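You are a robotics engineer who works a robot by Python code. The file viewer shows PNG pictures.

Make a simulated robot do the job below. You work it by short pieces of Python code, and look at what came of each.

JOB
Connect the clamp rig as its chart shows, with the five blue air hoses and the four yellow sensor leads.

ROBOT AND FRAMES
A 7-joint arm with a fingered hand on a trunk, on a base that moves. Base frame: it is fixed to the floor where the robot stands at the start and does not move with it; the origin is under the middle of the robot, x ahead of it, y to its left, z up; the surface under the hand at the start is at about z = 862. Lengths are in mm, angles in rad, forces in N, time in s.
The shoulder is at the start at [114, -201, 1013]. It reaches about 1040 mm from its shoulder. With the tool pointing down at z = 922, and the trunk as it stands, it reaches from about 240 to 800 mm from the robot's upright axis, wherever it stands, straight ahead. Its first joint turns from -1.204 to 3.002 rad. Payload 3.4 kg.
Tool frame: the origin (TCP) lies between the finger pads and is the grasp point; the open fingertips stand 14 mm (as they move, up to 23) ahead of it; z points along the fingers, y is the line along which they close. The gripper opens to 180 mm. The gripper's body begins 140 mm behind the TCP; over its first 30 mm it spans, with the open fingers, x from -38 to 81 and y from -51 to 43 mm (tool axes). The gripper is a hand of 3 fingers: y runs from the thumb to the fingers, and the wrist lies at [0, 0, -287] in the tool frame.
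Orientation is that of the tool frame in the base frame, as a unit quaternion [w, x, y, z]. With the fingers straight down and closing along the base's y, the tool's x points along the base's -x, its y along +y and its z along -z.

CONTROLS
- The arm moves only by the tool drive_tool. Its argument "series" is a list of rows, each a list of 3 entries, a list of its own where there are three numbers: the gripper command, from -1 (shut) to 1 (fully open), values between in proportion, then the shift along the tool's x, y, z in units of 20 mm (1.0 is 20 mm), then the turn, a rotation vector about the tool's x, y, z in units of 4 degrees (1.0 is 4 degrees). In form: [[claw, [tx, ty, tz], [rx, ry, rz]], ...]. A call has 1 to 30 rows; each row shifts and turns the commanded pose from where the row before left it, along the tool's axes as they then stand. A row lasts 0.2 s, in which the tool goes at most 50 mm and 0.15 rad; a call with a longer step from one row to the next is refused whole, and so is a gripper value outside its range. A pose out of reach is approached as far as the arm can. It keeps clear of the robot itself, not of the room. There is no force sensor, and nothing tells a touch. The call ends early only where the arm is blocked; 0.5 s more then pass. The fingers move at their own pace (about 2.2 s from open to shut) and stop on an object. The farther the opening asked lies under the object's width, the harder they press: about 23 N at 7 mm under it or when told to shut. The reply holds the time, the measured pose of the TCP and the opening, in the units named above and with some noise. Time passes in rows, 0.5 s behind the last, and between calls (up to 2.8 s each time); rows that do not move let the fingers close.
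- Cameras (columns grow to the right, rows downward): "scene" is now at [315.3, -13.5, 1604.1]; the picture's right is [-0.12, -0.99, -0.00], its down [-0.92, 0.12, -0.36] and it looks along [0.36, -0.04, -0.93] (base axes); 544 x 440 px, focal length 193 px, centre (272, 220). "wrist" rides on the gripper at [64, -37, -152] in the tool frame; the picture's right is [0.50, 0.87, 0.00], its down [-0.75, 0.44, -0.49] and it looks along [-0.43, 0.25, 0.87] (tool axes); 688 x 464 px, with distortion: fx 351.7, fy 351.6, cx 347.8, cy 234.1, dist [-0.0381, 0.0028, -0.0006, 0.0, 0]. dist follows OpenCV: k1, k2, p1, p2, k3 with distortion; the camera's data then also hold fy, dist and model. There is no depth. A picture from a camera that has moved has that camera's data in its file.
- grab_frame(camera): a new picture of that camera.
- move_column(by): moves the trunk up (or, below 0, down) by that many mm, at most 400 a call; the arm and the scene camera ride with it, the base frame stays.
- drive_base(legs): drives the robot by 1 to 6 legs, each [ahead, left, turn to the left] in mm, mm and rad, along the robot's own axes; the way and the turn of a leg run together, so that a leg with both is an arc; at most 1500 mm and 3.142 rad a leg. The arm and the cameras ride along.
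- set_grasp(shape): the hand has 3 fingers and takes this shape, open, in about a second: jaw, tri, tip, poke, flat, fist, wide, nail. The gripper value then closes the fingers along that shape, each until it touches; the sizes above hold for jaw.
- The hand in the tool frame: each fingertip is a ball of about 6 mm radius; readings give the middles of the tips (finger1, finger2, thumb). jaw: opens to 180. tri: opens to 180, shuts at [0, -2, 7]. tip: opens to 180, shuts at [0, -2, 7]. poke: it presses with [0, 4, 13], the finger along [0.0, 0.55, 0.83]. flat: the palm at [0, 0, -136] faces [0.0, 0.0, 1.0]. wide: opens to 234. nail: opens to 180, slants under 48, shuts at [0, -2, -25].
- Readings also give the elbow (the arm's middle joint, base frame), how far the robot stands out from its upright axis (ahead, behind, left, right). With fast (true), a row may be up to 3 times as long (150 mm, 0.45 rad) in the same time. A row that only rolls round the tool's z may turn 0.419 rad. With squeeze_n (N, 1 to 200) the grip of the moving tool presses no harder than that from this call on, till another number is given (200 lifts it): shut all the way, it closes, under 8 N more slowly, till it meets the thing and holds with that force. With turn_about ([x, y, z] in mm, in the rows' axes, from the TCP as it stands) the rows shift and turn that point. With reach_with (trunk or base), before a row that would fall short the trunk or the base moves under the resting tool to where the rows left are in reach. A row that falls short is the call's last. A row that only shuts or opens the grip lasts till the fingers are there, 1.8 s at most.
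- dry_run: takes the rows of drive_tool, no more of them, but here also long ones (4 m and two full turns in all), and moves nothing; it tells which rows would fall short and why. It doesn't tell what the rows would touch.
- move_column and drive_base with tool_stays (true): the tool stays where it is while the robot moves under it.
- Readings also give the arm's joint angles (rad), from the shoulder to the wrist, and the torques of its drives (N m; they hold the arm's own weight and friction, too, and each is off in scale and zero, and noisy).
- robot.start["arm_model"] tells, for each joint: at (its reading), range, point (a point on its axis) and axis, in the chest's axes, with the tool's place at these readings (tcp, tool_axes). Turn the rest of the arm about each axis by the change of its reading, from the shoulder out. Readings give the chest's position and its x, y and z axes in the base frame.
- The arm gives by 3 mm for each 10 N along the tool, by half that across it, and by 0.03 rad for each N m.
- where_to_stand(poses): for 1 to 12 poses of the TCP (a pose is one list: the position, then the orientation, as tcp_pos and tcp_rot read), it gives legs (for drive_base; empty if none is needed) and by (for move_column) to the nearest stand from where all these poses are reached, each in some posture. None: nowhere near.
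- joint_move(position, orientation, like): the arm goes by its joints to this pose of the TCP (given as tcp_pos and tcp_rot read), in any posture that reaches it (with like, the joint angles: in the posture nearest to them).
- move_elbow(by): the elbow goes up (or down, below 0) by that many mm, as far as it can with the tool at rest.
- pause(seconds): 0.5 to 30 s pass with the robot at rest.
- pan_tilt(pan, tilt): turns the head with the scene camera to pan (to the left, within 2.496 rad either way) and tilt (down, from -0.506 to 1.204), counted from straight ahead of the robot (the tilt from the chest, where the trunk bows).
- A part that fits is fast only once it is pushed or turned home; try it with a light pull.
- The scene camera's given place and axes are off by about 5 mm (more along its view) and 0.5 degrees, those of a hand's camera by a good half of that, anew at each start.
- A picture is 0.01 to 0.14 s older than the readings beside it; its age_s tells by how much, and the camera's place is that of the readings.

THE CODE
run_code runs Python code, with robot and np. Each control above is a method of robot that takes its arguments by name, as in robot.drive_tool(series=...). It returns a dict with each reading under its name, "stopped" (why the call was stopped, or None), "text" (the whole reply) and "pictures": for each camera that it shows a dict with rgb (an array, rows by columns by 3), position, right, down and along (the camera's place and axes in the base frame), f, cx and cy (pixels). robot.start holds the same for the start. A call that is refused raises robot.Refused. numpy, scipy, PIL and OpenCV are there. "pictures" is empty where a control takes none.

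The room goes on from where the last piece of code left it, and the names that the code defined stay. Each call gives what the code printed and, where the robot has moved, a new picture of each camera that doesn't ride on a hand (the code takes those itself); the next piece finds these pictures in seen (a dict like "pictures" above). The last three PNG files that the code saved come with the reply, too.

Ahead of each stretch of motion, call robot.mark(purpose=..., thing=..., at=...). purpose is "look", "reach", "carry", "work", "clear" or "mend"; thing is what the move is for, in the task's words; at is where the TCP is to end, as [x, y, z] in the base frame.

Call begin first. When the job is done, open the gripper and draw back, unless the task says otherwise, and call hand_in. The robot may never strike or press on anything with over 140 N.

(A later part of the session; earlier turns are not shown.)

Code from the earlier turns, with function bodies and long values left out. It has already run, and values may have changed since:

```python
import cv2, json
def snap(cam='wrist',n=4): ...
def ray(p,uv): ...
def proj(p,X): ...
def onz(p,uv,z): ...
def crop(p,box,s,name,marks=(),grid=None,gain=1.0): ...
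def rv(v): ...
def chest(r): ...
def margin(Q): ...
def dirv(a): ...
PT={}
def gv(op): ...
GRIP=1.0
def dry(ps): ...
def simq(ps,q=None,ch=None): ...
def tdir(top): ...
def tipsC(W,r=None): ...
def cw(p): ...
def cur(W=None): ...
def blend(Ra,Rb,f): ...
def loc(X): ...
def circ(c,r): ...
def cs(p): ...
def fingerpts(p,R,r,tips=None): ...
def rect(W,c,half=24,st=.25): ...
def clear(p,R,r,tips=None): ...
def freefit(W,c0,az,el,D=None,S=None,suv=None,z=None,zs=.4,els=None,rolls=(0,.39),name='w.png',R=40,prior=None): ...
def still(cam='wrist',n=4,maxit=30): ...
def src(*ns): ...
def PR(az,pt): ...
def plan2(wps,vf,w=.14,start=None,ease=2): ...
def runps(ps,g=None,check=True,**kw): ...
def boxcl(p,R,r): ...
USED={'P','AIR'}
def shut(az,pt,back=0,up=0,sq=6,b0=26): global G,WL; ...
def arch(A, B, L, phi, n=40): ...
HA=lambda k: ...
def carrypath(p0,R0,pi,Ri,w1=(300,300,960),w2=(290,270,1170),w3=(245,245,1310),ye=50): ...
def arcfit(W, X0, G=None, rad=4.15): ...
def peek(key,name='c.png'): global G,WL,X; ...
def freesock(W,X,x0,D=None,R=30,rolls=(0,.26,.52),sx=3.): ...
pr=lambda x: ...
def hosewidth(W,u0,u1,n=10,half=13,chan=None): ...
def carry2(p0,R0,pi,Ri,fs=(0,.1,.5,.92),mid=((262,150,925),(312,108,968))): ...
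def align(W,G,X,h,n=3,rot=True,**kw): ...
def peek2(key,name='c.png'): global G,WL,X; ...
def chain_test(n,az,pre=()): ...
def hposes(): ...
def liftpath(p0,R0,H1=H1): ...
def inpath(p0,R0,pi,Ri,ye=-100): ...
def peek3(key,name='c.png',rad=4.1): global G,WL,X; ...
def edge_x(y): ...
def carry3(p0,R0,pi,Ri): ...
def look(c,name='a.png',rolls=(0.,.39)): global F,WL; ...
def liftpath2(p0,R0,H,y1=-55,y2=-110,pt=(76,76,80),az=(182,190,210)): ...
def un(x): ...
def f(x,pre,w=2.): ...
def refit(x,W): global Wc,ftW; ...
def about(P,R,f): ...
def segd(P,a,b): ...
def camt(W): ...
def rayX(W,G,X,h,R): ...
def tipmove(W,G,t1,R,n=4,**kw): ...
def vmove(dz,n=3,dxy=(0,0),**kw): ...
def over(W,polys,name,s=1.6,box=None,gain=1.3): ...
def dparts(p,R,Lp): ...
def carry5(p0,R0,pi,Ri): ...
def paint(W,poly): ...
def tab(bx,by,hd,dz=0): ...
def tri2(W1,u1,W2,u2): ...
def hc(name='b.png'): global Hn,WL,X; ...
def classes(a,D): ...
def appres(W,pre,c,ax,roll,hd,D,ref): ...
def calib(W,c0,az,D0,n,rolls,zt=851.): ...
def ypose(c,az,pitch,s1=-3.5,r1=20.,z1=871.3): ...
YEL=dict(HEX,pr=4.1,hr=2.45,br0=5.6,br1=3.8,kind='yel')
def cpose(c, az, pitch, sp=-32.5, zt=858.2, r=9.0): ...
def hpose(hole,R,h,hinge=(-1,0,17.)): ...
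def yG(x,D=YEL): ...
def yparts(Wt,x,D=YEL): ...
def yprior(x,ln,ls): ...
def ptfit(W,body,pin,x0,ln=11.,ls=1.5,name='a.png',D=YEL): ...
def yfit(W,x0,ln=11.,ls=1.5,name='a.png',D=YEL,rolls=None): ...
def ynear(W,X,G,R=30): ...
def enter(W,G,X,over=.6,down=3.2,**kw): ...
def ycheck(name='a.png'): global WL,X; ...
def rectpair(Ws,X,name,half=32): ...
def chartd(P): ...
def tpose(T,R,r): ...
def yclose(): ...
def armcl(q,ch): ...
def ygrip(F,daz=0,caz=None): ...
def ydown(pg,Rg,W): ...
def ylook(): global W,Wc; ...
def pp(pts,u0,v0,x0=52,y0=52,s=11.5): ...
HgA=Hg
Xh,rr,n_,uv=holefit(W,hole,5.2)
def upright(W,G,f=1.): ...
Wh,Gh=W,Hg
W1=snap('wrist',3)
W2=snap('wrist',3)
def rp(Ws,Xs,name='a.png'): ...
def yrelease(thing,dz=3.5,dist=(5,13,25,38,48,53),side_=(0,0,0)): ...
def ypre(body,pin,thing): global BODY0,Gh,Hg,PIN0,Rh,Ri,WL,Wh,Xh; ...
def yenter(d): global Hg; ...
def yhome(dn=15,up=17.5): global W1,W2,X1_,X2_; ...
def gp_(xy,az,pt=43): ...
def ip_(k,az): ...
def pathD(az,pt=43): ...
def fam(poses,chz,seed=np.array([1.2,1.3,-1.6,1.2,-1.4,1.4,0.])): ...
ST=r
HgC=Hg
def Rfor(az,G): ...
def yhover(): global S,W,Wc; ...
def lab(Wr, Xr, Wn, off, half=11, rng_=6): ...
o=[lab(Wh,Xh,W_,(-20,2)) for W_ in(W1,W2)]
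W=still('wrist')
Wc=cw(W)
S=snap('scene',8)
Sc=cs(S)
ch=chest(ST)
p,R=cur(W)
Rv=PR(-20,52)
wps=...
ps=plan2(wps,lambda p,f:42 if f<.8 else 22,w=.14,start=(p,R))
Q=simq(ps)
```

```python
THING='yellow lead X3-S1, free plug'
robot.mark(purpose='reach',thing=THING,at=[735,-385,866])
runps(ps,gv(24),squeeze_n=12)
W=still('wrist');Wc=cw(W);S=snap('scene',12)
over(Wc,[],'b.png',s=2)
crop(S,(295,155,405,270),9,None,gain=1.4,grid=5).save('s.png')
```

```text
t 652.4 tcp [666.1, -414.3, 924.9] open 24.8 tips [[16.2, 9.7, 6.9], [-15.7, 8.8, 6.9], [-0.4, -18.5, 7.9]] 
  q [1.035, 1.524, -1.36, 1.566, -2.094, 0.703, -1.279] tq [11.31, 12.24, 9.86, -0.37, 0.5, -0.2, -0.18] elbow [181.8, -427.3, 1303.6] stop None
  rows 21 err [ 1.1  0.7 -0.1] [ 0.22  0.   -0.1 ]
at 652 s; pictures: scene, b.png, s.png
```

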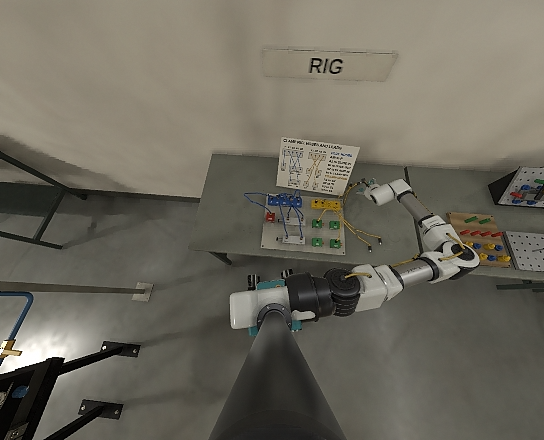

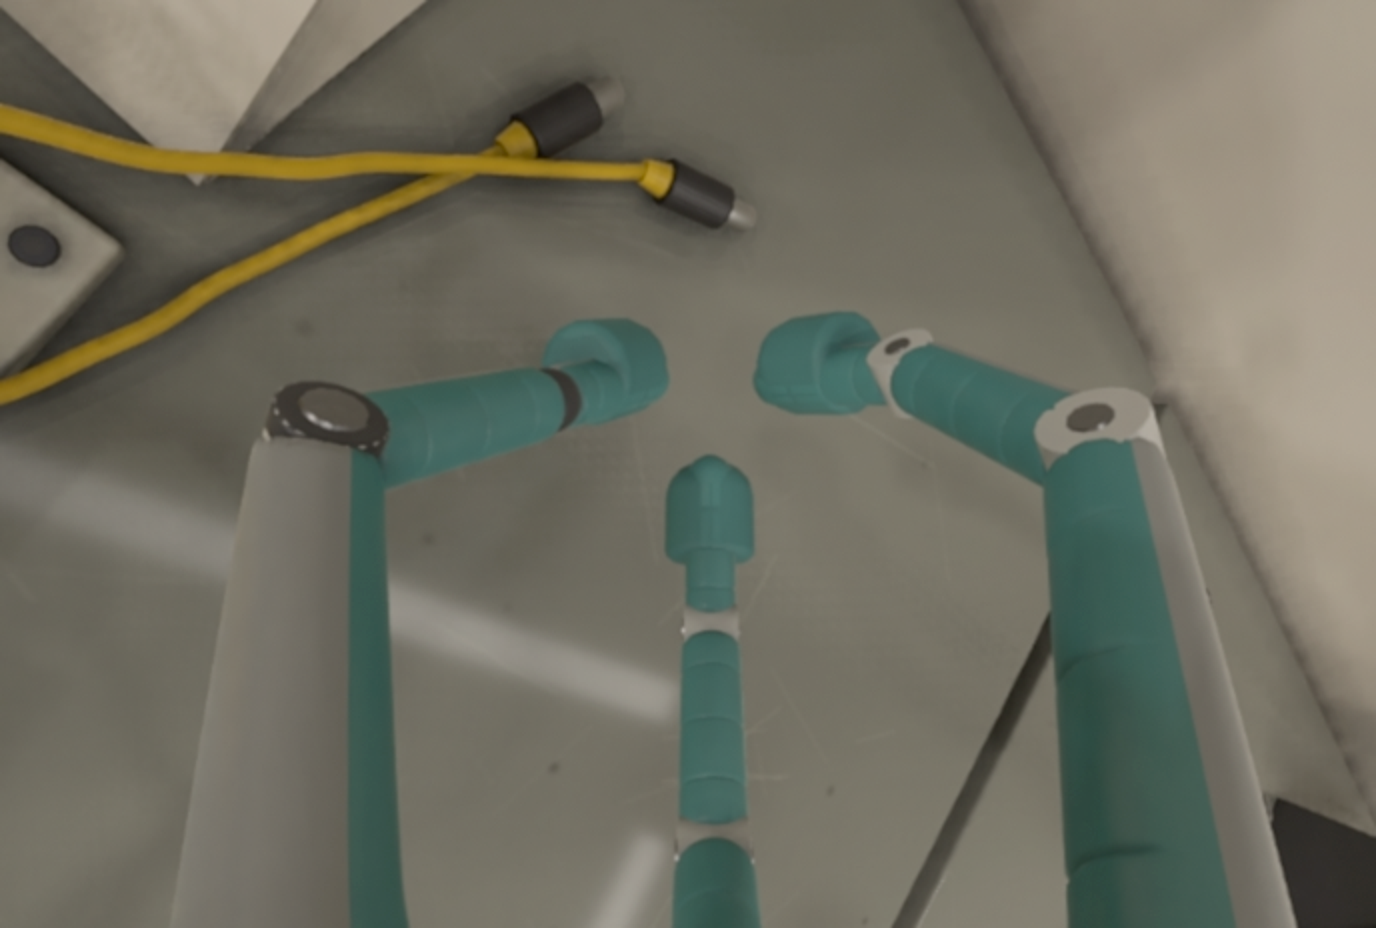

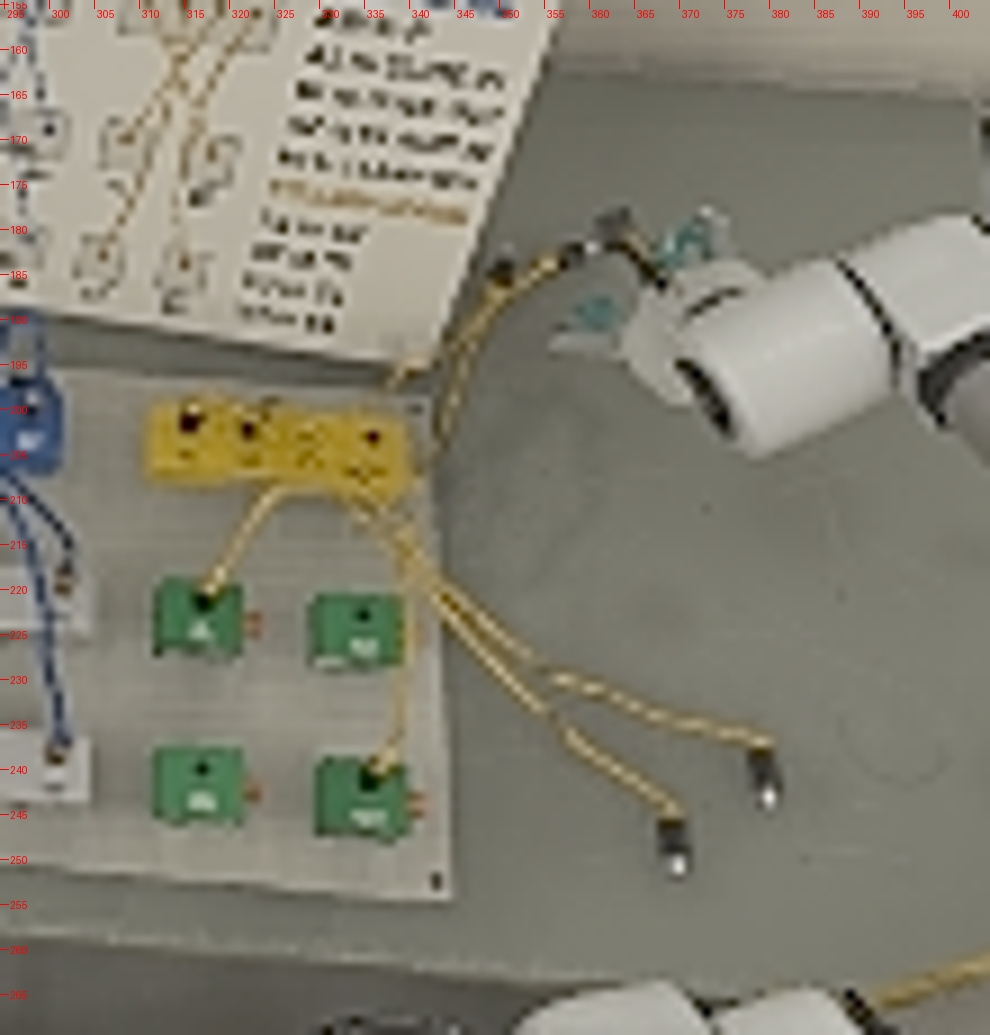

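```python
W=snap('wrist',5);Wc=cw(W);Sc=cs(S)
FDf=freefit(W,onz(Wc,(347,96),858.2),-78,0,D=YEL,z=858.2,els=1.0,name='a.png',R=35)
FAf=freefit(W,onz(Wc,(279,59),858.2),-15,0,D=YEL,z=858.2,els=1.0,name='b.png',R=35)
im=W['rgb'].astype(float);ye=(im[...,0]+im[...,1])/2-im[...,2]
for u in (4,30,60,90,120,150,180,210,280,300,315):
    v0=np.interp(u,[0,60,150,210,315],[60,76,84,80,86]);vs=np.arange(int(v0)-11,int(v0)+12);y_=ye[vs,u];y_=(y_-y_.min())/np.ptp(y_)
    g=W['rgb'][vs,u].astype(float);v=np.sum(vs*(y_>.5)*y_)/np.sum((y_>.5)*y_);wd=np.clip(y_*1.15-.1,0,1).sum();o,d=ray(Wc,(u,v))
    print(u,round(v,1),round(wd,1),[(onz(Wc,(u,v),z)[:2].round(0).tolist(),proj(Sc,onz(Wc,(u,v),z)).round(1).tolist()) for z in(860,890,920)],(o+d*(4.9*351.7/wd/(d@Wc['along']))).round(0))
crop(S,(325,175,365,215),22,None,gain=1.4,grid=5).save('s.png')
```

```text
fit [748.07, -405.6, 858.22, -71.75, -0.33, 0.15, -0.34, 0.38] 0.0437
  fit [748.07, -405.6, 858.22, -71.74, -0.33, 0.15, -0.33, 0.39] 0.0437
  fit [733.91, -356.65, 858.2, -21.93, 0.17, 0.25, 1.92, 0.32] 0.0593
  fit [733.91, -356.65, 858.2, -21.93, 0.17, 0.25, 1.92, 0.32] 0.0592
4 60.0 12.9 [([648.0, -263.0], [337.4, 197.0]), ([645.0, -273.0], [340.5, 195.1]), ([642.0, -283.0], [343.8, 193.0])] [ 646. -268.  875.]
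30 67.1 12.2 [([651.0, -272.0], [338.7, 196.5]), ([648.0, -280.0], [341.6, 194.6]), ([644.0, -288.0], [344.8, 192.7])] [ 650. -275.  871.]
60 75.6 11.5 [([655.0, -282.0], [340.2, 195.9]), ([651.0, -289.0], [343.0, 194.1]), ([647.0, -296.0], [345.9, 192.2])] [ 654. -283.  866.]
90 80.2 11.3 [([661.0, -292.0], [341.7, 195.1]), ([656.0, -297.0], [344.3, 193.4]), ([651.0, -303.0], [347.0, 191.6])] [ 659. -294.  871.]
120 81.6 10.2 [([669.0, -301.0], [343.1, 194.0]), ([663.0, -305.0], [345.5, 192.4]), ([657.0, -309.0], [348.1, 190.8])] [ 669. -301.  857.]
150 84.0 10.1 [([676.0, -312.0], [344.6, 192.9]), ([669.0, -314.0], [346.8, 191.5]), ([662.0, -317.0], [349.2, 190.0])] [ 676. -312.  863.]
180 81.0 9.4 [([687.0, -322.0], [346.0, 191.4]), ([678.0, -323.0], [348.0, 190.2]), ([670.0, -324.0], [350.2, 188.9])] [ 688. -322.  856.]
210 81.9 10.1 [([697.0, -334.0], [347.6, 190.0]), ([687.0, -333.0], [349.5, 189.0]), ([677.0, -332.0], [351.4, 187.8])] [ 690. -333.  880.]
280 84.4 7.5 [([723.0, -365.0], [352.0, 186.4]), ([709.0, -360.0], [353.3, 185.8]), ([695.0, -355.0], [354.7, 185.1])] [ 733. -369.  838.]
300 85.1 7.3 [([731.0, -375.0], [353.4, 185.2]), ([716.0, -368.0], [354.5, 184.8]), ([701.0, -362.0], [355.8, 184.3])] [ 740. -379.  841.]
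315 85.4 7.1 [([738.0, -383.0], [354.5, 184.3]), ([722.0, -375.0], [355.5, 184.0]), ([706.0, -367.0], [356.6, 183.6])] [ 749. -388.  839.]
at 652 s; pictures: a.png, b.png, s.png
```

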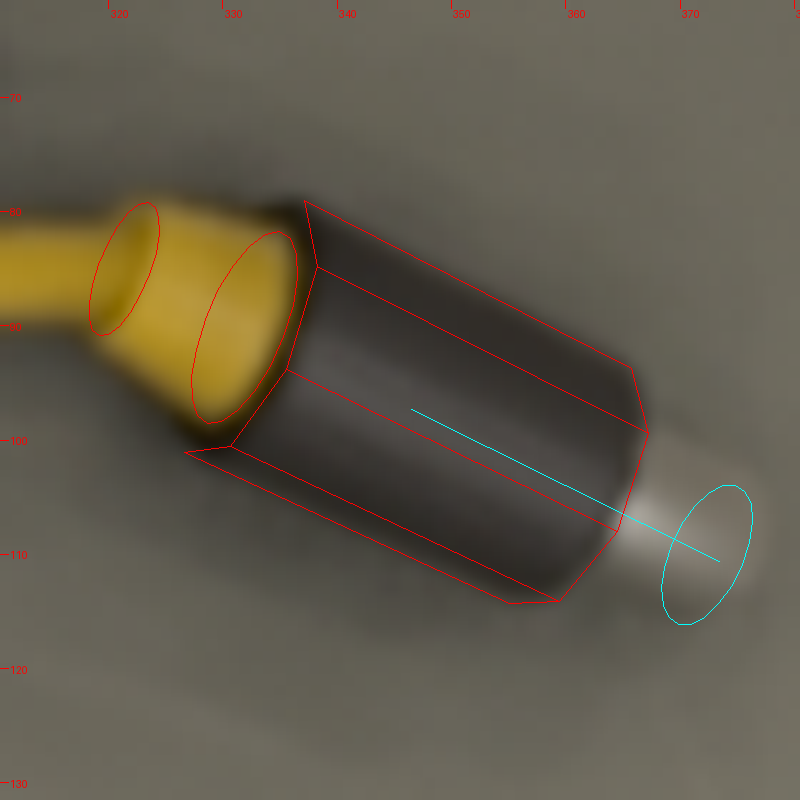

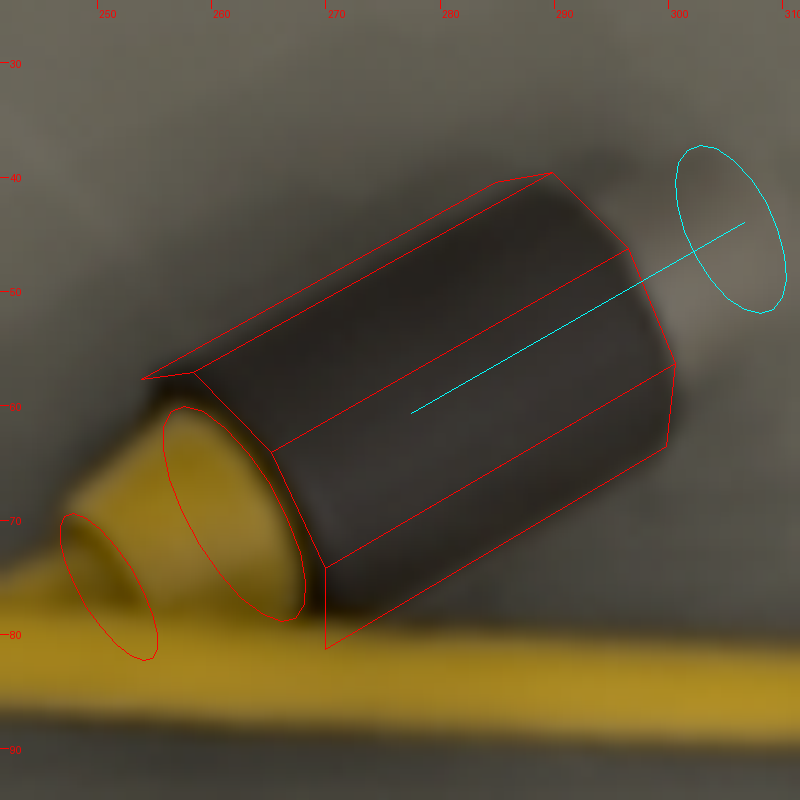

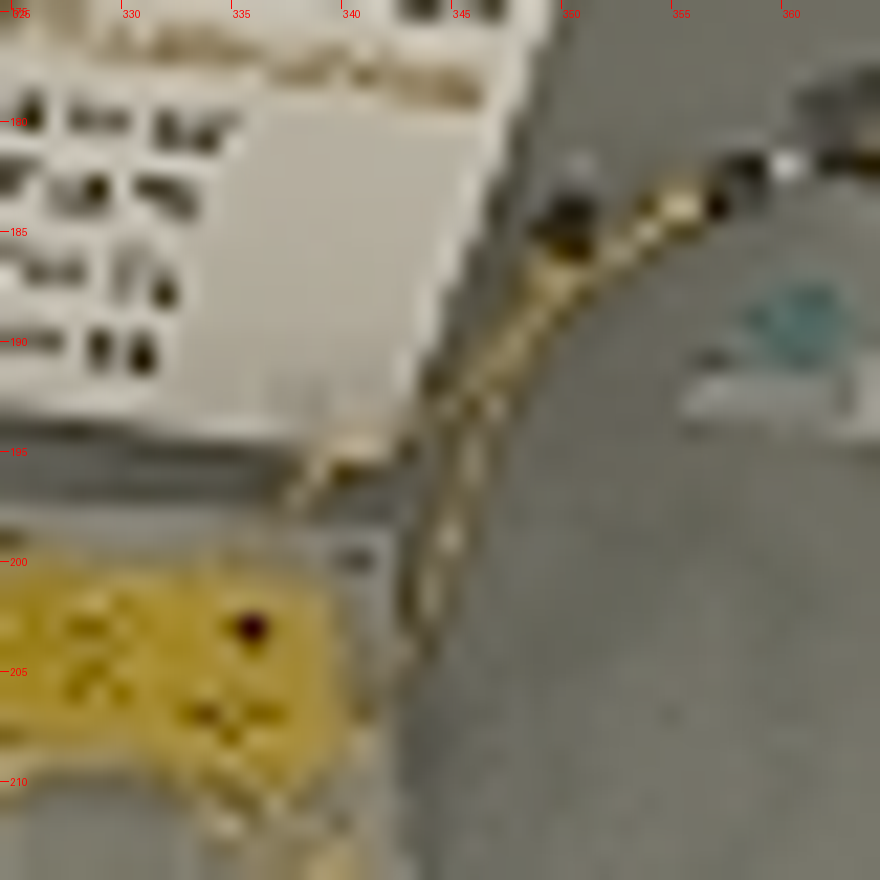

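```python
def plugpts(F): return np.array([np.r_[F['c']+s*F['ax'],r] for s,r in[(-19.9,3.8),(-16,4.7),(-11,7.5),(-6,7.7),(0,7.7),(6,7.7),(11,7.5),(16,4.5),(21,4.5)]])
def dpl(p,R,r,F,tips=None):
    P=fingerpts(p,R,r,tips);Q=plugpts(F);d=(np.linalg.norm(P[:,None,:3]-Q[None,:,:3],axis=2)-P[:,3:4]-Q[None,:,3]).min(1);return [round(float(d[i*36:(i+1)*36].min()),1) for i in range(3)]
for T_,az,pt,r in[((751,-378),-35,80,24),((752,-380),-35,76,24),((753,-381),-30,76,24),((753,-381),-40,76,24),((754,-383),-30,72,24)]:
    a,Ra=tpose([*T_,858],PR(az,pt),r);m,q=fam([(a,Ra)],ch)[0];print(T_,az,pt,a.round(0),clear(a,Ra,r),'D',dpl(a,Ra,r,FDf),'A',dpl(a,Ra,r,FAf),round(m,2),q.round(2),armcl(q,ch))
```

```text
(751, -378) -35 80 [ 748. -401.  867.] {'table': 0.7, 'chart': 10.2} D [3.9, 7.9, 2.5] A [42.5, 40.2, -0.4] 0.45 [ 1.25  0.89 -1.49  0.49 -1.57  1.14 -1.76] 34.0
(752, -380) -35 76 [ 748. -403.  868.] {'table': 0.7, 'chart': 13.2} D [5.4, 7.6, 2.1] A [44.6, 41.8, 0.3] 0.61 [ 1.24  0.96 -1.5   0.64 -1.63  1.07 -1.65] 37.0
(753, -381) -30 76 [ 751. -404.  868.] {'table': 0.7, 'chart': 13.9} D [9.2, 4.6, 2.4] A [45.3, 43.7, 1.1] 0.59 [ 1.23  0.96 -1.49  0.62 -1.6   1.06 -1.77] 40.0
(753, -381) -40 76 [ 747. -403.  868.] {'table': 0.7, 'chart': 12.9} D [3.7, 9.0, 2.4] A [46.2, 41.3, 0.7] 0.61 [ 1.24  0.96 -1.51  0.64 -1.65  1.08 -1.55] 34.0
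(754, -383) -30 72 [ 752. -406.  869.] {'table': 0.7, 'chart': 8.5} D [10.6, 4.4, 1.6] A [47.4, 45.5, 1.9] 0.72 [ 1.21  1.02 -1.49  0.75 -1.67  0.99 -1.67] 45.0
at 652 s; pictures: none, as the robot has not moved
```

```python
Rk=PR(-32,75);pk,_=tpose([754,-382,858],Rk,24)
p,R=cur(W)
wps=[(np.array([715,-415,920.]),blend(R,Rk,.6)),(pk+[-2,-2,34],Rk),(pk+[0,0,16],Rk)]
ps=plan2(wps,lambda p,f:25 if f<.7 else 10,w=.12,start=(p,R))
print([clear(a,Ra,24).get('chart') for a,Ra in ps])
robot.mark(purpose='reach',thing=THING,at=pk.tolist())
runps(ps,gv(33),squeeze_n=12)
W=still('wrist');Wc=cw(W);tp=tipsC(W);print(tp.round(1))
over(Wc,[(circ([t[0],t[1],857],6.5),'lime') for t in tp],'b.png',s=2)
FDf=freefit(W,FDf['c'],FDf['az'],0,D=YEL,z=858.2,els=1.0,name='a.png',R=35)
```

```text
[None, None, None, None, 18.2, 6.0, 8.4, 10.5, 11.4]
t 654.4 tcp [749.8, -404.5, 885.3] open 31.9 tips [[19.9, 11.4, 7.9], [-20.8, 10.8, 8.4], [-0.4, -22.8, 7.8]] 
  q [1.199, 1.033, -1.337, 0.773, -1.759, 1.127, -1.653] tq [20.38, 7.91, 7.11, 0.11, 0.58, -0.05, -0.07] elbow [333.8, -340.9, 1251.0] stop None
  rows 8 err [-1.44  0.28  1.24] [-0.12  0.12  0.24]
[[ 773.  -417.5  882.7]
 [ 733.5 -416.3  873.1]
 [ 754.8 -383.3  873.7]]
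  fit [750.02, -405.45, 858.18, -69.46, -0.33, 0.35, 0.18, 0.48] 0.0409
  fit [750.02, -405.45, 858.18, -69.46, -0.33, 0.35, 0.18, 0.48] 0.0409
at 654 s; pictures: scene, b.png, a.png
```

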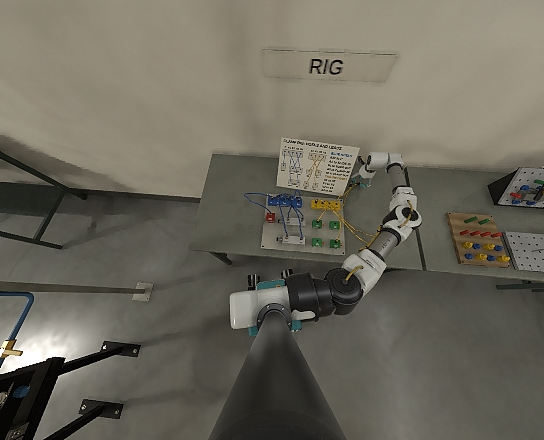

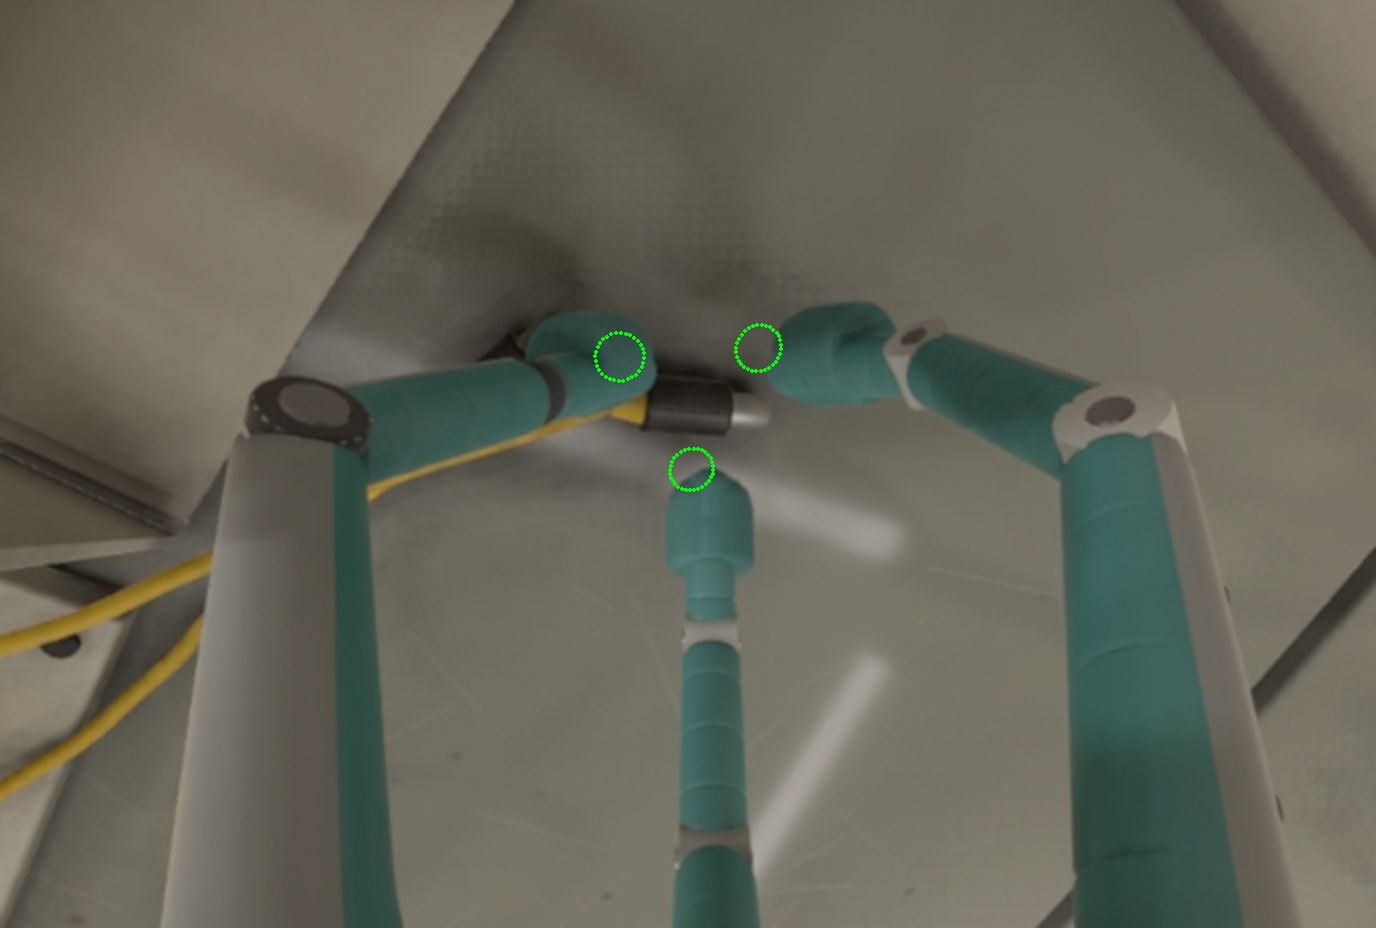

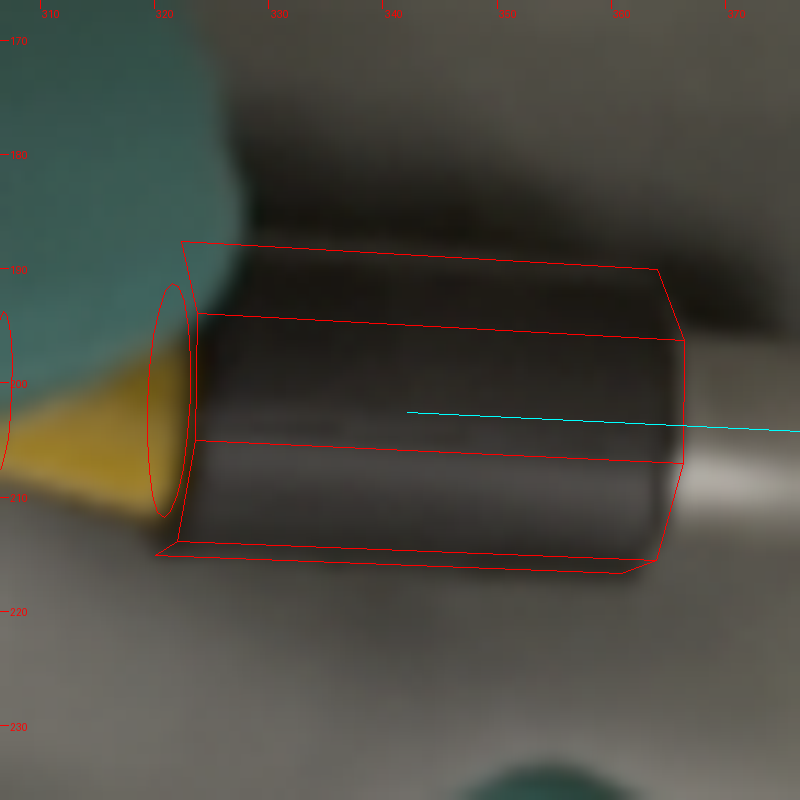

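```python
p,R=cur(W);Tt=np.array(ST['fingertips'][2]);Ts=p+R@Tt
kk=[(Ts,R,23),([755.3,-382.3,867],Rk,23),([755.5,-382,861],Rk,23),([754.5,-382.2,858.5],Rk,23),([749.5,-383,858.2],Rk,23),([741,-385.5,858.2],PR(-33,74),23),([731,-390,858.2],PR(-35,71),23),([720,-395.5,858.2],PR(-38,66),23),([709,-402,858.2],PR(-41,60),21),([699.5,-408,858.2],PR(-44,55),19.5),([693,-412,858.2],PR(-47,50),18.5),([690.5,-413.5,858.2],PR(-48,48),18.5)]
ps=[(np.array(t,float)-R_@(tdir('T')*r+[0,0,7.6]),R_) for t,R_,r in kk];ps[0]=(p,R)
for (a,Ra),k_ in zip(ps,kk): print(a.round(0),clear(a,Ra,k_[2]),dpl(a,Ra,k_[2],FAf))
print(dry(ps))
```

```text
[ 752. -405.  885.] {'table': 17.4, 'chart': 10.9} [50.8, 45.6, 13.9]
[ 752. -404.  877.] {'table': 10.1, 'chart': 11.6} [47.9, 43.1, 8.2]
[ 753. -404.  871.] {'table': 4.1, 'chart': 12.2} [46.1, 42.1, 3.7]
[ 752. -404.  869.] {'table': 1.6, 'chart': 13.5} [45.5, 42.4, 2.1]
[ 747. -405.  869.] {'table': 1.3, 'chart': 14.2} [44.7, 44.4, 2.4]
[ 738. -407.  869.] {'table': 1.3, 'chart': 11.4} [46.0, 49.3, 4.6]
[ 726. -411.  869.] {'table': 1.3, 'chart': 10.2} [51.2, 56.8, 9.5]
[ 714. -416.  870.] {'table': 1.3, 'chart': 14.1} [58.4, 65.6, 14.5]
[ 701. -419.  870.] {'table': 1.2, 'chart': 22.4} [65.3, 72.2, 20.7]
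[ 690. -423.  870.] {'table': 1.2, 'chart': 26.9} [72.8, 79.1, 27.1]
[ 683. -425.  870.] {'table': 1.2, 'chart': 27.6} [77.9, 83.8, 30.4]
[ 680. -426.  870.] {'table': 1.2, 'chart': 28.2} [80.2, 86.3, 32.0]
every row is in reach
fingertips at the last pose, as now bent (base frame): [[693.0, -442.0, 880.0], [661.0, -436.0, 856.0], [691.0, -410.0, 856.0]]
at 654 s; pictures: scene
```

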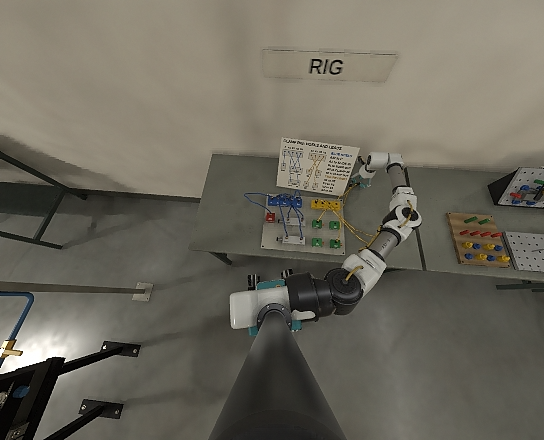

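```python
kk=kk[:9]+[([701,-407,858.2],PR(-45,54),19.5),([697,-409.5,858.2],PR(-47,50),18.5),([695.5,-410.5,858.2],PR(-48,48),18.5)]
ps=[(np.array(t,float)-R_@(tdir('T')*r+[0,0,7.6]),R_) for t,R_,r in kk];ps[0]=(p,R)
robot.mark(purpose='work',thing='yellow lead X3-S1, roll its free plug away from the chart',at=ps[-1][0].tolist())
runps(ps,[gv(33)]*6+[gv(28),gv(24),gv(24),gv(24),gv(24)],squeeze_n=12)
W=still('wrist');Wc=cw(W);tp=tipsC(W);print(tp.round(1))
over(Wc,[],'b.png',s=2)
```

```text
t 656.9 tcp [682.3, -422.5, 869.4] open 24.0 tips [[15.6, 9.4, 7.0], [-16.6, 8.9, 7.7], [1.2, -17.2, 6.6]] 
  q [1.117, 1.276, -1.485, 1.482, -2.48, 1.044, -0.55] tq [15.72, 8.72, 9.13, -0.06, -0.02, 0.27, -0.06] elbow [260.6, -393.3, 1262.6] stop None
  rows 11 err [-2.49  0.05 -0.64] [-0.01  0.03 -0.13]
[[ 694.4 -437.2  876.4]
 [ 669.1 -432.4  857.1]
 [ 693.2 -412.1  859.5]]
at 657 s; pictures: scene, b.png
```

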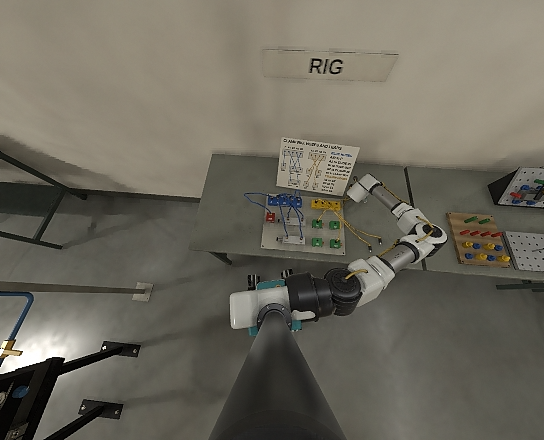

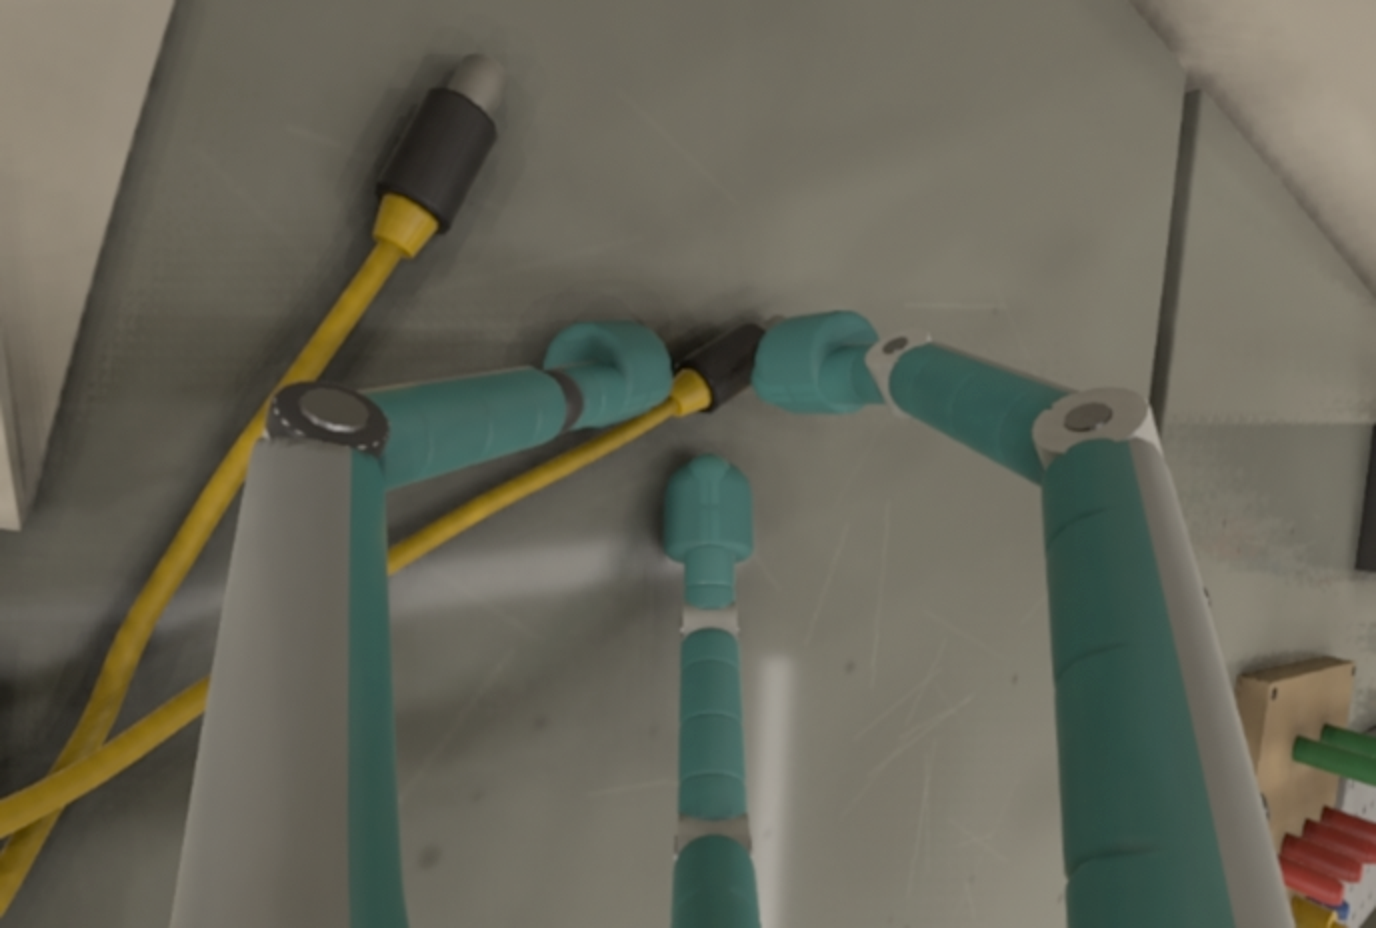

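```python
F=freefit(W,onz(Wc,(364,182),858.2),-52,0,D=YEL,z=858.2,els=1.0,name='a.png',R=35)
FAf=freefit(W,onz(Wc,(219,79),858.2),-22,0,D=YEL,z=858.2,els=1.0,name='w.png',R=55)
cab=np.array([onz(Wc,uv,z) for uv,z in[((338,203),858.2),((305,220),858),((250,248),858)]]);caz=np.degrees(np.arctan2(*(cab[0]-cab[2])[1::-1]));print(cab.round(1),caz)
pg,Rg=ygrip(F,-54-F['az'],caz);print(pg,clear(pg,Rg,14),dpl(pg,Rg,14,FAf),cur(W)[0])
```

```text
fit [698.91, -435.85, 858.27, -56.37, -0.39, 0.16, -0.01, -0.04] 0.0424
  fit [698.88, -435.92, 858.3, -56.56, -0.19, 0.58, -0.01, -0.03] 0.0434
  fit [732.13, -359.17, 858.55, -21.97, 0.33, 0.09, -0.64, -0.13] 0.0342
  fit [732.14, -359.17, 858.55, -21.96, 0.33, 0.09, -0.64, -0.13] 0.0344
[[ 687.1 -421.   858.2]
 [ 677.7 -402.7  858. ]
 [ 664.2 -376.3  858. ]] -62.887393442049536
[ 681.85 -408.19  866.37] {'table': -1.0, 'chart': 6.2} [59.7, 64.6, 16.9] [ 682.42 -423.09  869.44]
at 657 s; pictures: a.png, w.png
```

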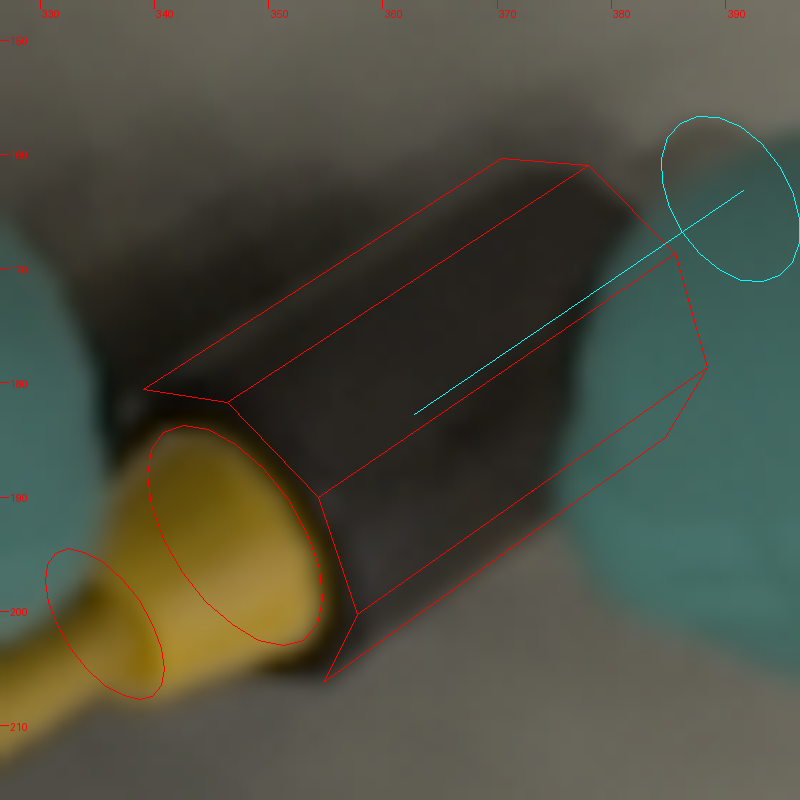

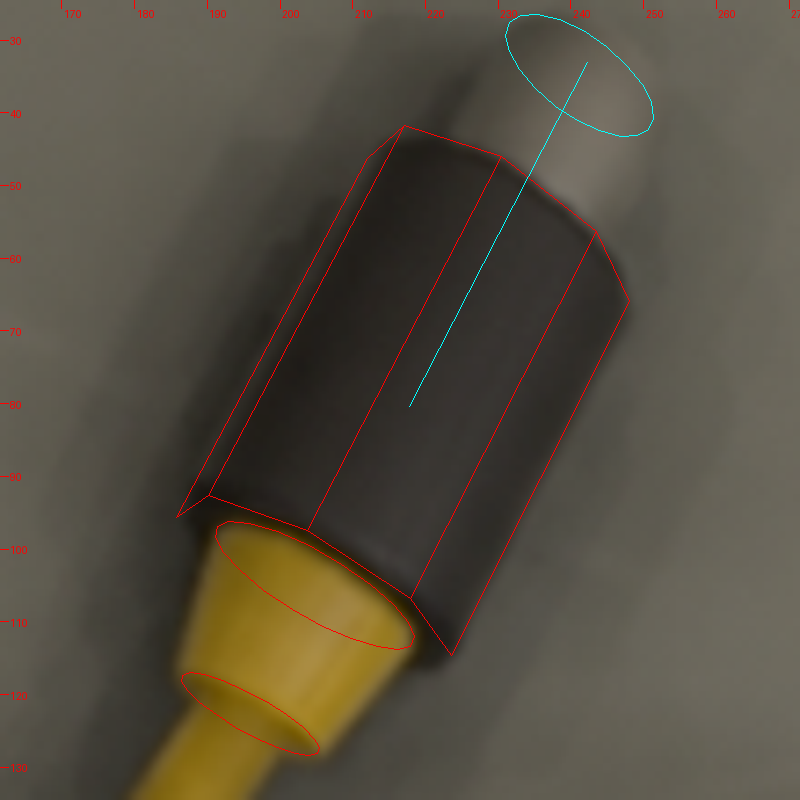

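```python
pg,Rg=ygrip(F,-52-F['az'],caz);pg=pg+np.r_[3.5*np.array(dirv(-148)),0];print(pg,clear(pg,Rg,14))
p,R=cur(W);e=pg+[0,0,1.4]
ps=[(p,R)]+[(p+(e-p)*f_+[0,0,dz_],blend(R,Rg,f_)) for f_,dz_ in((.25,.6),(.65,.8),(.92,.3),(1,0))]
robot.mark(purpose='reach',thing=THING,at=pg.tolist())
runps(ps,[gv(24),gv(20),gv(15),gv(15)],squeeze_n=12)
W=still('wrist');Wc=cw(W);print(tipsC(W).round(1))
crop(W,(290,140,430,260),7,None,gain=1.5,grid=10,marks=[(357,200)]).save('b.png')
```

```text
[ 678.82 -410.09  866.37] {'table': -1.0, 'chart': 11.1}
t 658.2 tcp [679.0, -410.0, 867.3] open 12.7 tips [[10.7, 6.3, 7.0], [-11.2, 6.7, 7.6], [-0.1, -13.3, 7.6]] 
  q [1.094, 1.223, -1.492, 1.539, -2.632, 1.175, -0.358] tq [16.27, 8.74, 8.95, 0.36, -0.13, 0.36, -0.08] elbow [276.0, -381.3, 1252.9] stop None
  rows 4 err [ 0.18  0.09 -0.47] [-0.13 -0.18 -0.25]
[[ 688.2 -421.5  872.2]
 [ 671.7 -418.7  858. ]
 [ 689.6 -404.5  857.7]]
at 658 s; pictures: scene, b.png
```

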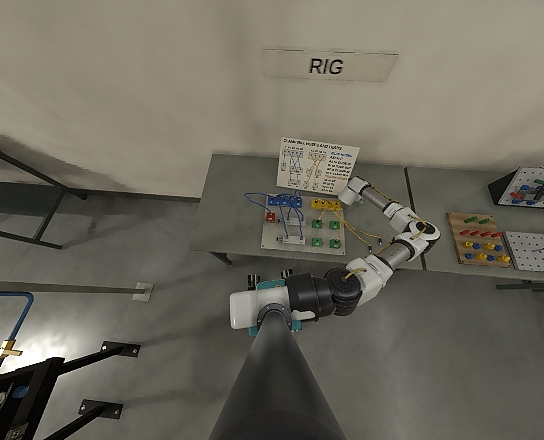

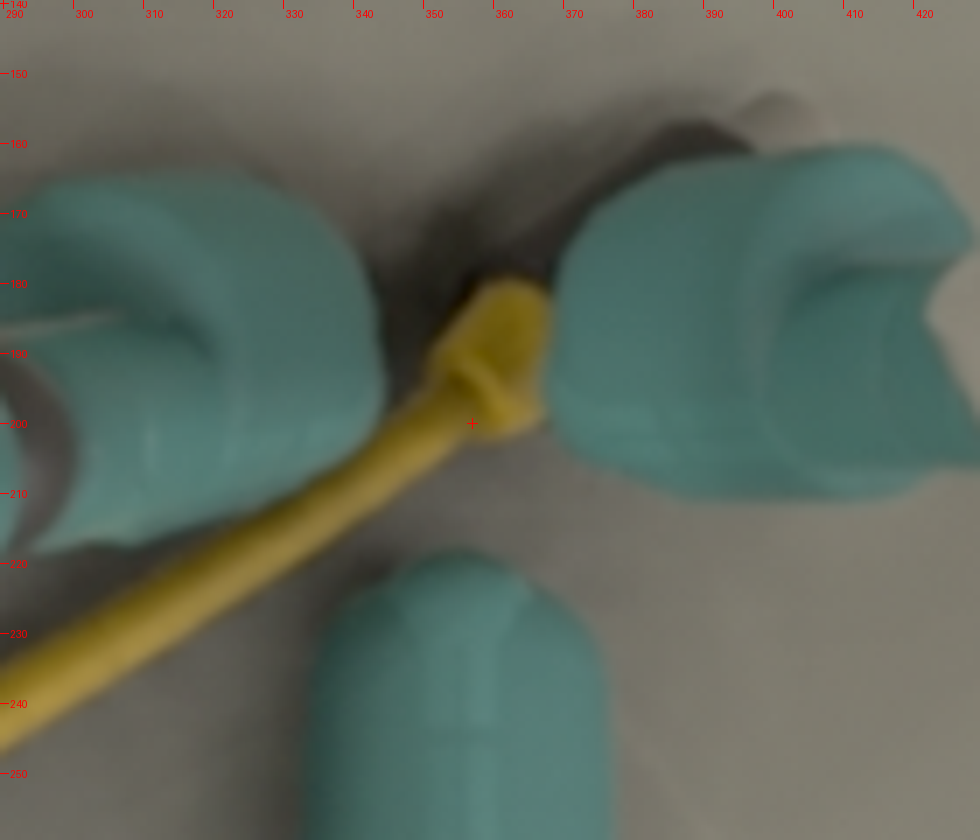

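```python
yclose()
robot.mark(purpose='carry',thing='yellow lead X3-S1, plug to X3',at=(loc(PT['X3'])+[0,-8,55]).tolist())
vmove(16,3,dxy=(-2,0))
Hg=HgC
ylook()
```

```text
t 659.6 tcp [678.1, -409.9, 866.7] open 7.0 tips [[2.5, 1.6, 4.6], [-4.9, 3.1, 5.7], [0.0, -7.5, 5.3]] 
  q [1.094, 1.223, -1.492, 1.536, -2.632, 1.171, -0.358] tq [16.39, 8.59, 9.06, -0.4, -0.2, 0.23, -0.06] elbow [276.0, -381.3, 1252.9] stop None
t 660.8 tcp [677.3, -410.1, 882.6] open 4.8 tips [[2.5, 1.6, 4.6], [-4.9, 3.1, 5.7], [0.5, -6.6, 5.4]] 
  q [1.11, 1.246, -1.48, 1.567, -2.618, 1.194, -0.377] tq [16.69, 8.59, 9.25, 0.18, -0.14, 0.35, -0.06] elbow [270.6, -387.4, 1256.1] stop None
[[ 681.7 -414.6  881.2]
 [ 675.9 -415.2  876.3]
 [ 684.5 -408.2  876.4]]
at 663 s; pictures: scene, a.png
```

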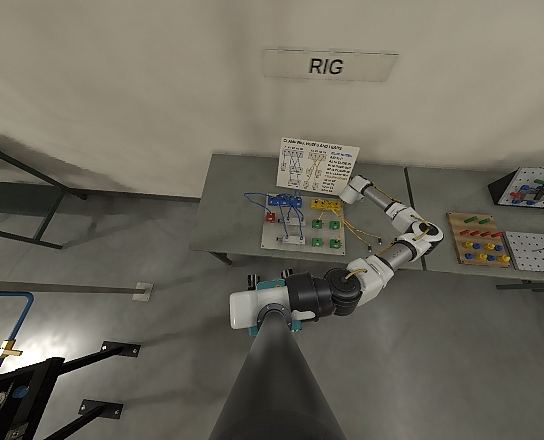

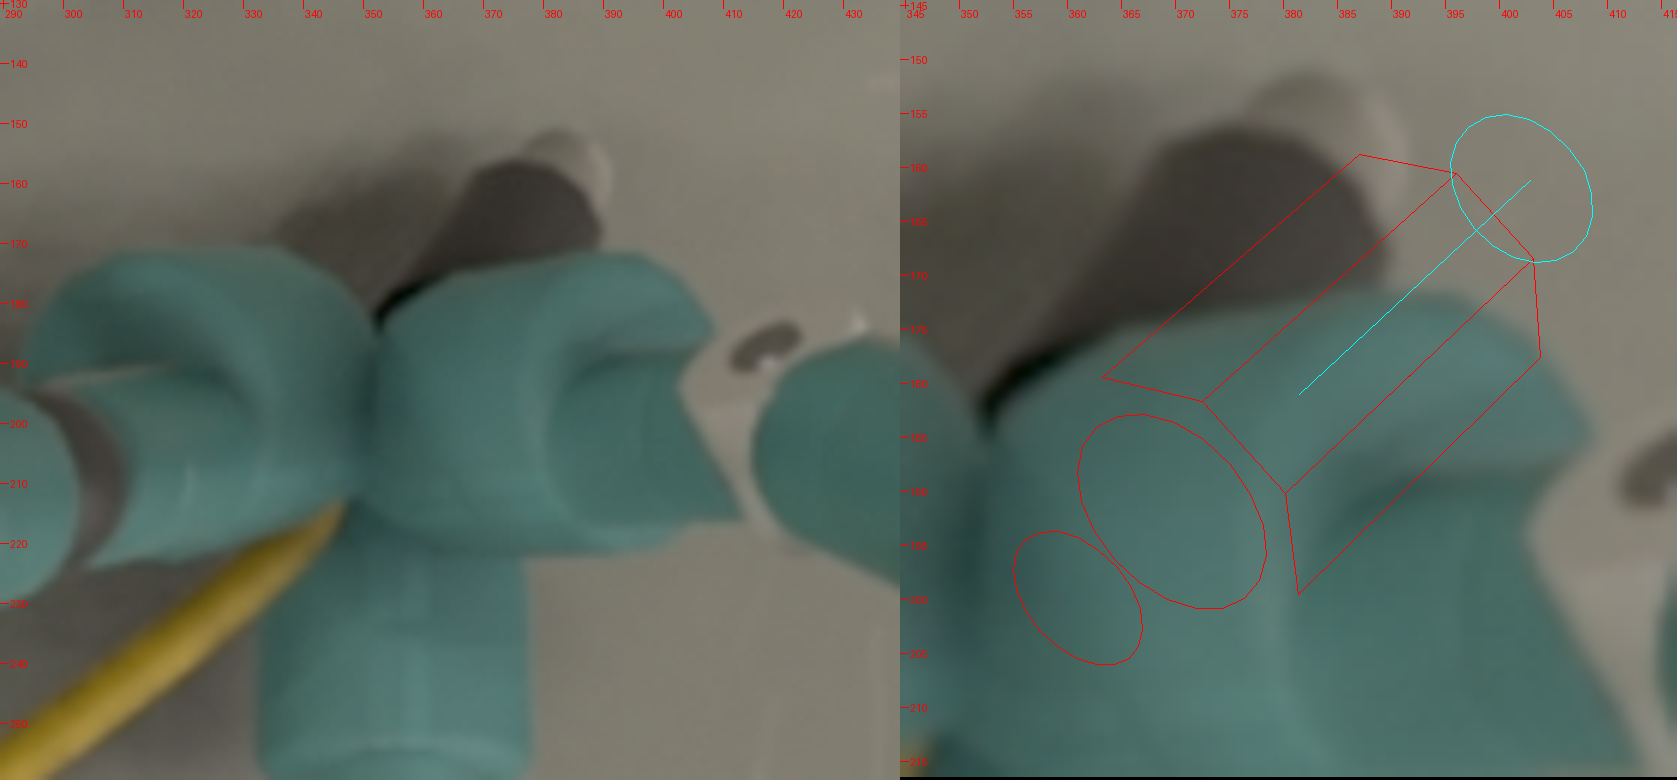

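```python
W=snap('wrist',5)
Hg=ptfit(W,[(355,176),(359,171.5),(363,165),(367.5,158.5),(371,156.8),(376,156.2),(381,157.5),(385.5,160.5),(388.5,164.5),(389.6,168.5)],[(376.5,154),(379,151.8),(382.5,151),(386,152),(389.3,154.5),(391.3,158),(391.3,161.5)],HgA['x'])
print(ST['fingertips'])
```

```text
fit [ 0.65  1.1  15.71  0.5   0.25  1.25] 3.6 axis [0.44 0.21 0.87] base axis [ 0.62 -0.75 -0.24] tip [ 712.5  -452.7   862.04]
[[2.5, 1.6, 4.6], [-4.9, 3.1, 5.7], [0.5, -6.6, 5.4]]
at 663 s; pictures: a.png
```

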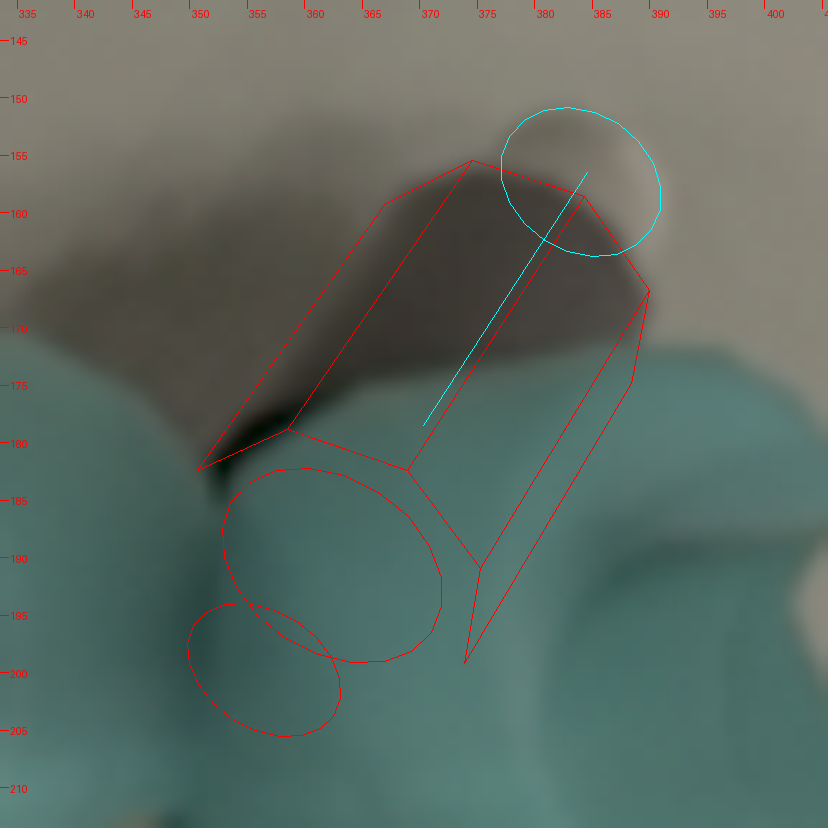

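```python
key='X3';hole=loc(PT[key])
def Rfor2(az,G):
    # the plug upright, the hand leaning toward az
    R_=Rfor(az,G);d=np.degrees(np.arctan2(-R_[1,2],-R_[0,2]));return rv([0,0,np.radians(az-d)])@R_
Gm=yG(np.r_[(Hg['x'][:3]*2+HgA['x'][:3])/3,.54,.29,0]);Ri=Rfor2(285,Gm);ph=hole+[0,0,20]-Ri@Gm['tip'];print(Ri[:,2])
p,R=cur(W)
wps=[(p+[-6,0,45],R),(np.array([655,-385,1015.]),blend(R,Ri,.3)),(np.array([620,-285,1065.]),blend(R,Ri,.8)),(np.array([598,-215,1040.]),Ri),(ph+[1,-2,30],Ri),(ph,Ri)]
ps=plan2(wps,lambda p,f:20 if f<.1 else(36 if f<.75 else 18),w=.11,start=(p,R))
Q=simq(ps)
print(min(chartd(fingerpts(a,Ra,7)) for a,Ra in ps),min(armcl(q[0],chest(ST)) for q in Q),min(margin(q[0]) for q in Q),max(q[1] for q in Q))
runps(ps,[GRIP]*3+[-1]*(len(ps)-4),squeeze_n=12)
yhover()
```

```text
[-0.14  0.5  -0.85]
18.452491622240675 114.0 0.2578888873080212 7.958078640513122e-13
t 668.1 tcp [594.2, -206.7, 970.7] open 4.5 tips [[1.6, 1.0, 4.9], [-4.9, 3.1, 5.7], [0.5, -6.6, 5.4]] 
  q [1.058, 1.216, -1.208, 1.148, -1.145, 1.527, -0.784] tq [17.18, 11.15, 9.35, 0.57, 1.1, 0.24, -0.17] elbow [275.9, -382.2, 1254.9] stop None
  rows 21 err [-1.36 -0.83  0.59] [ 0.19  0.1  -0.01]
at 668 s; pictures: scene, b.png, s.png, a.png
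```

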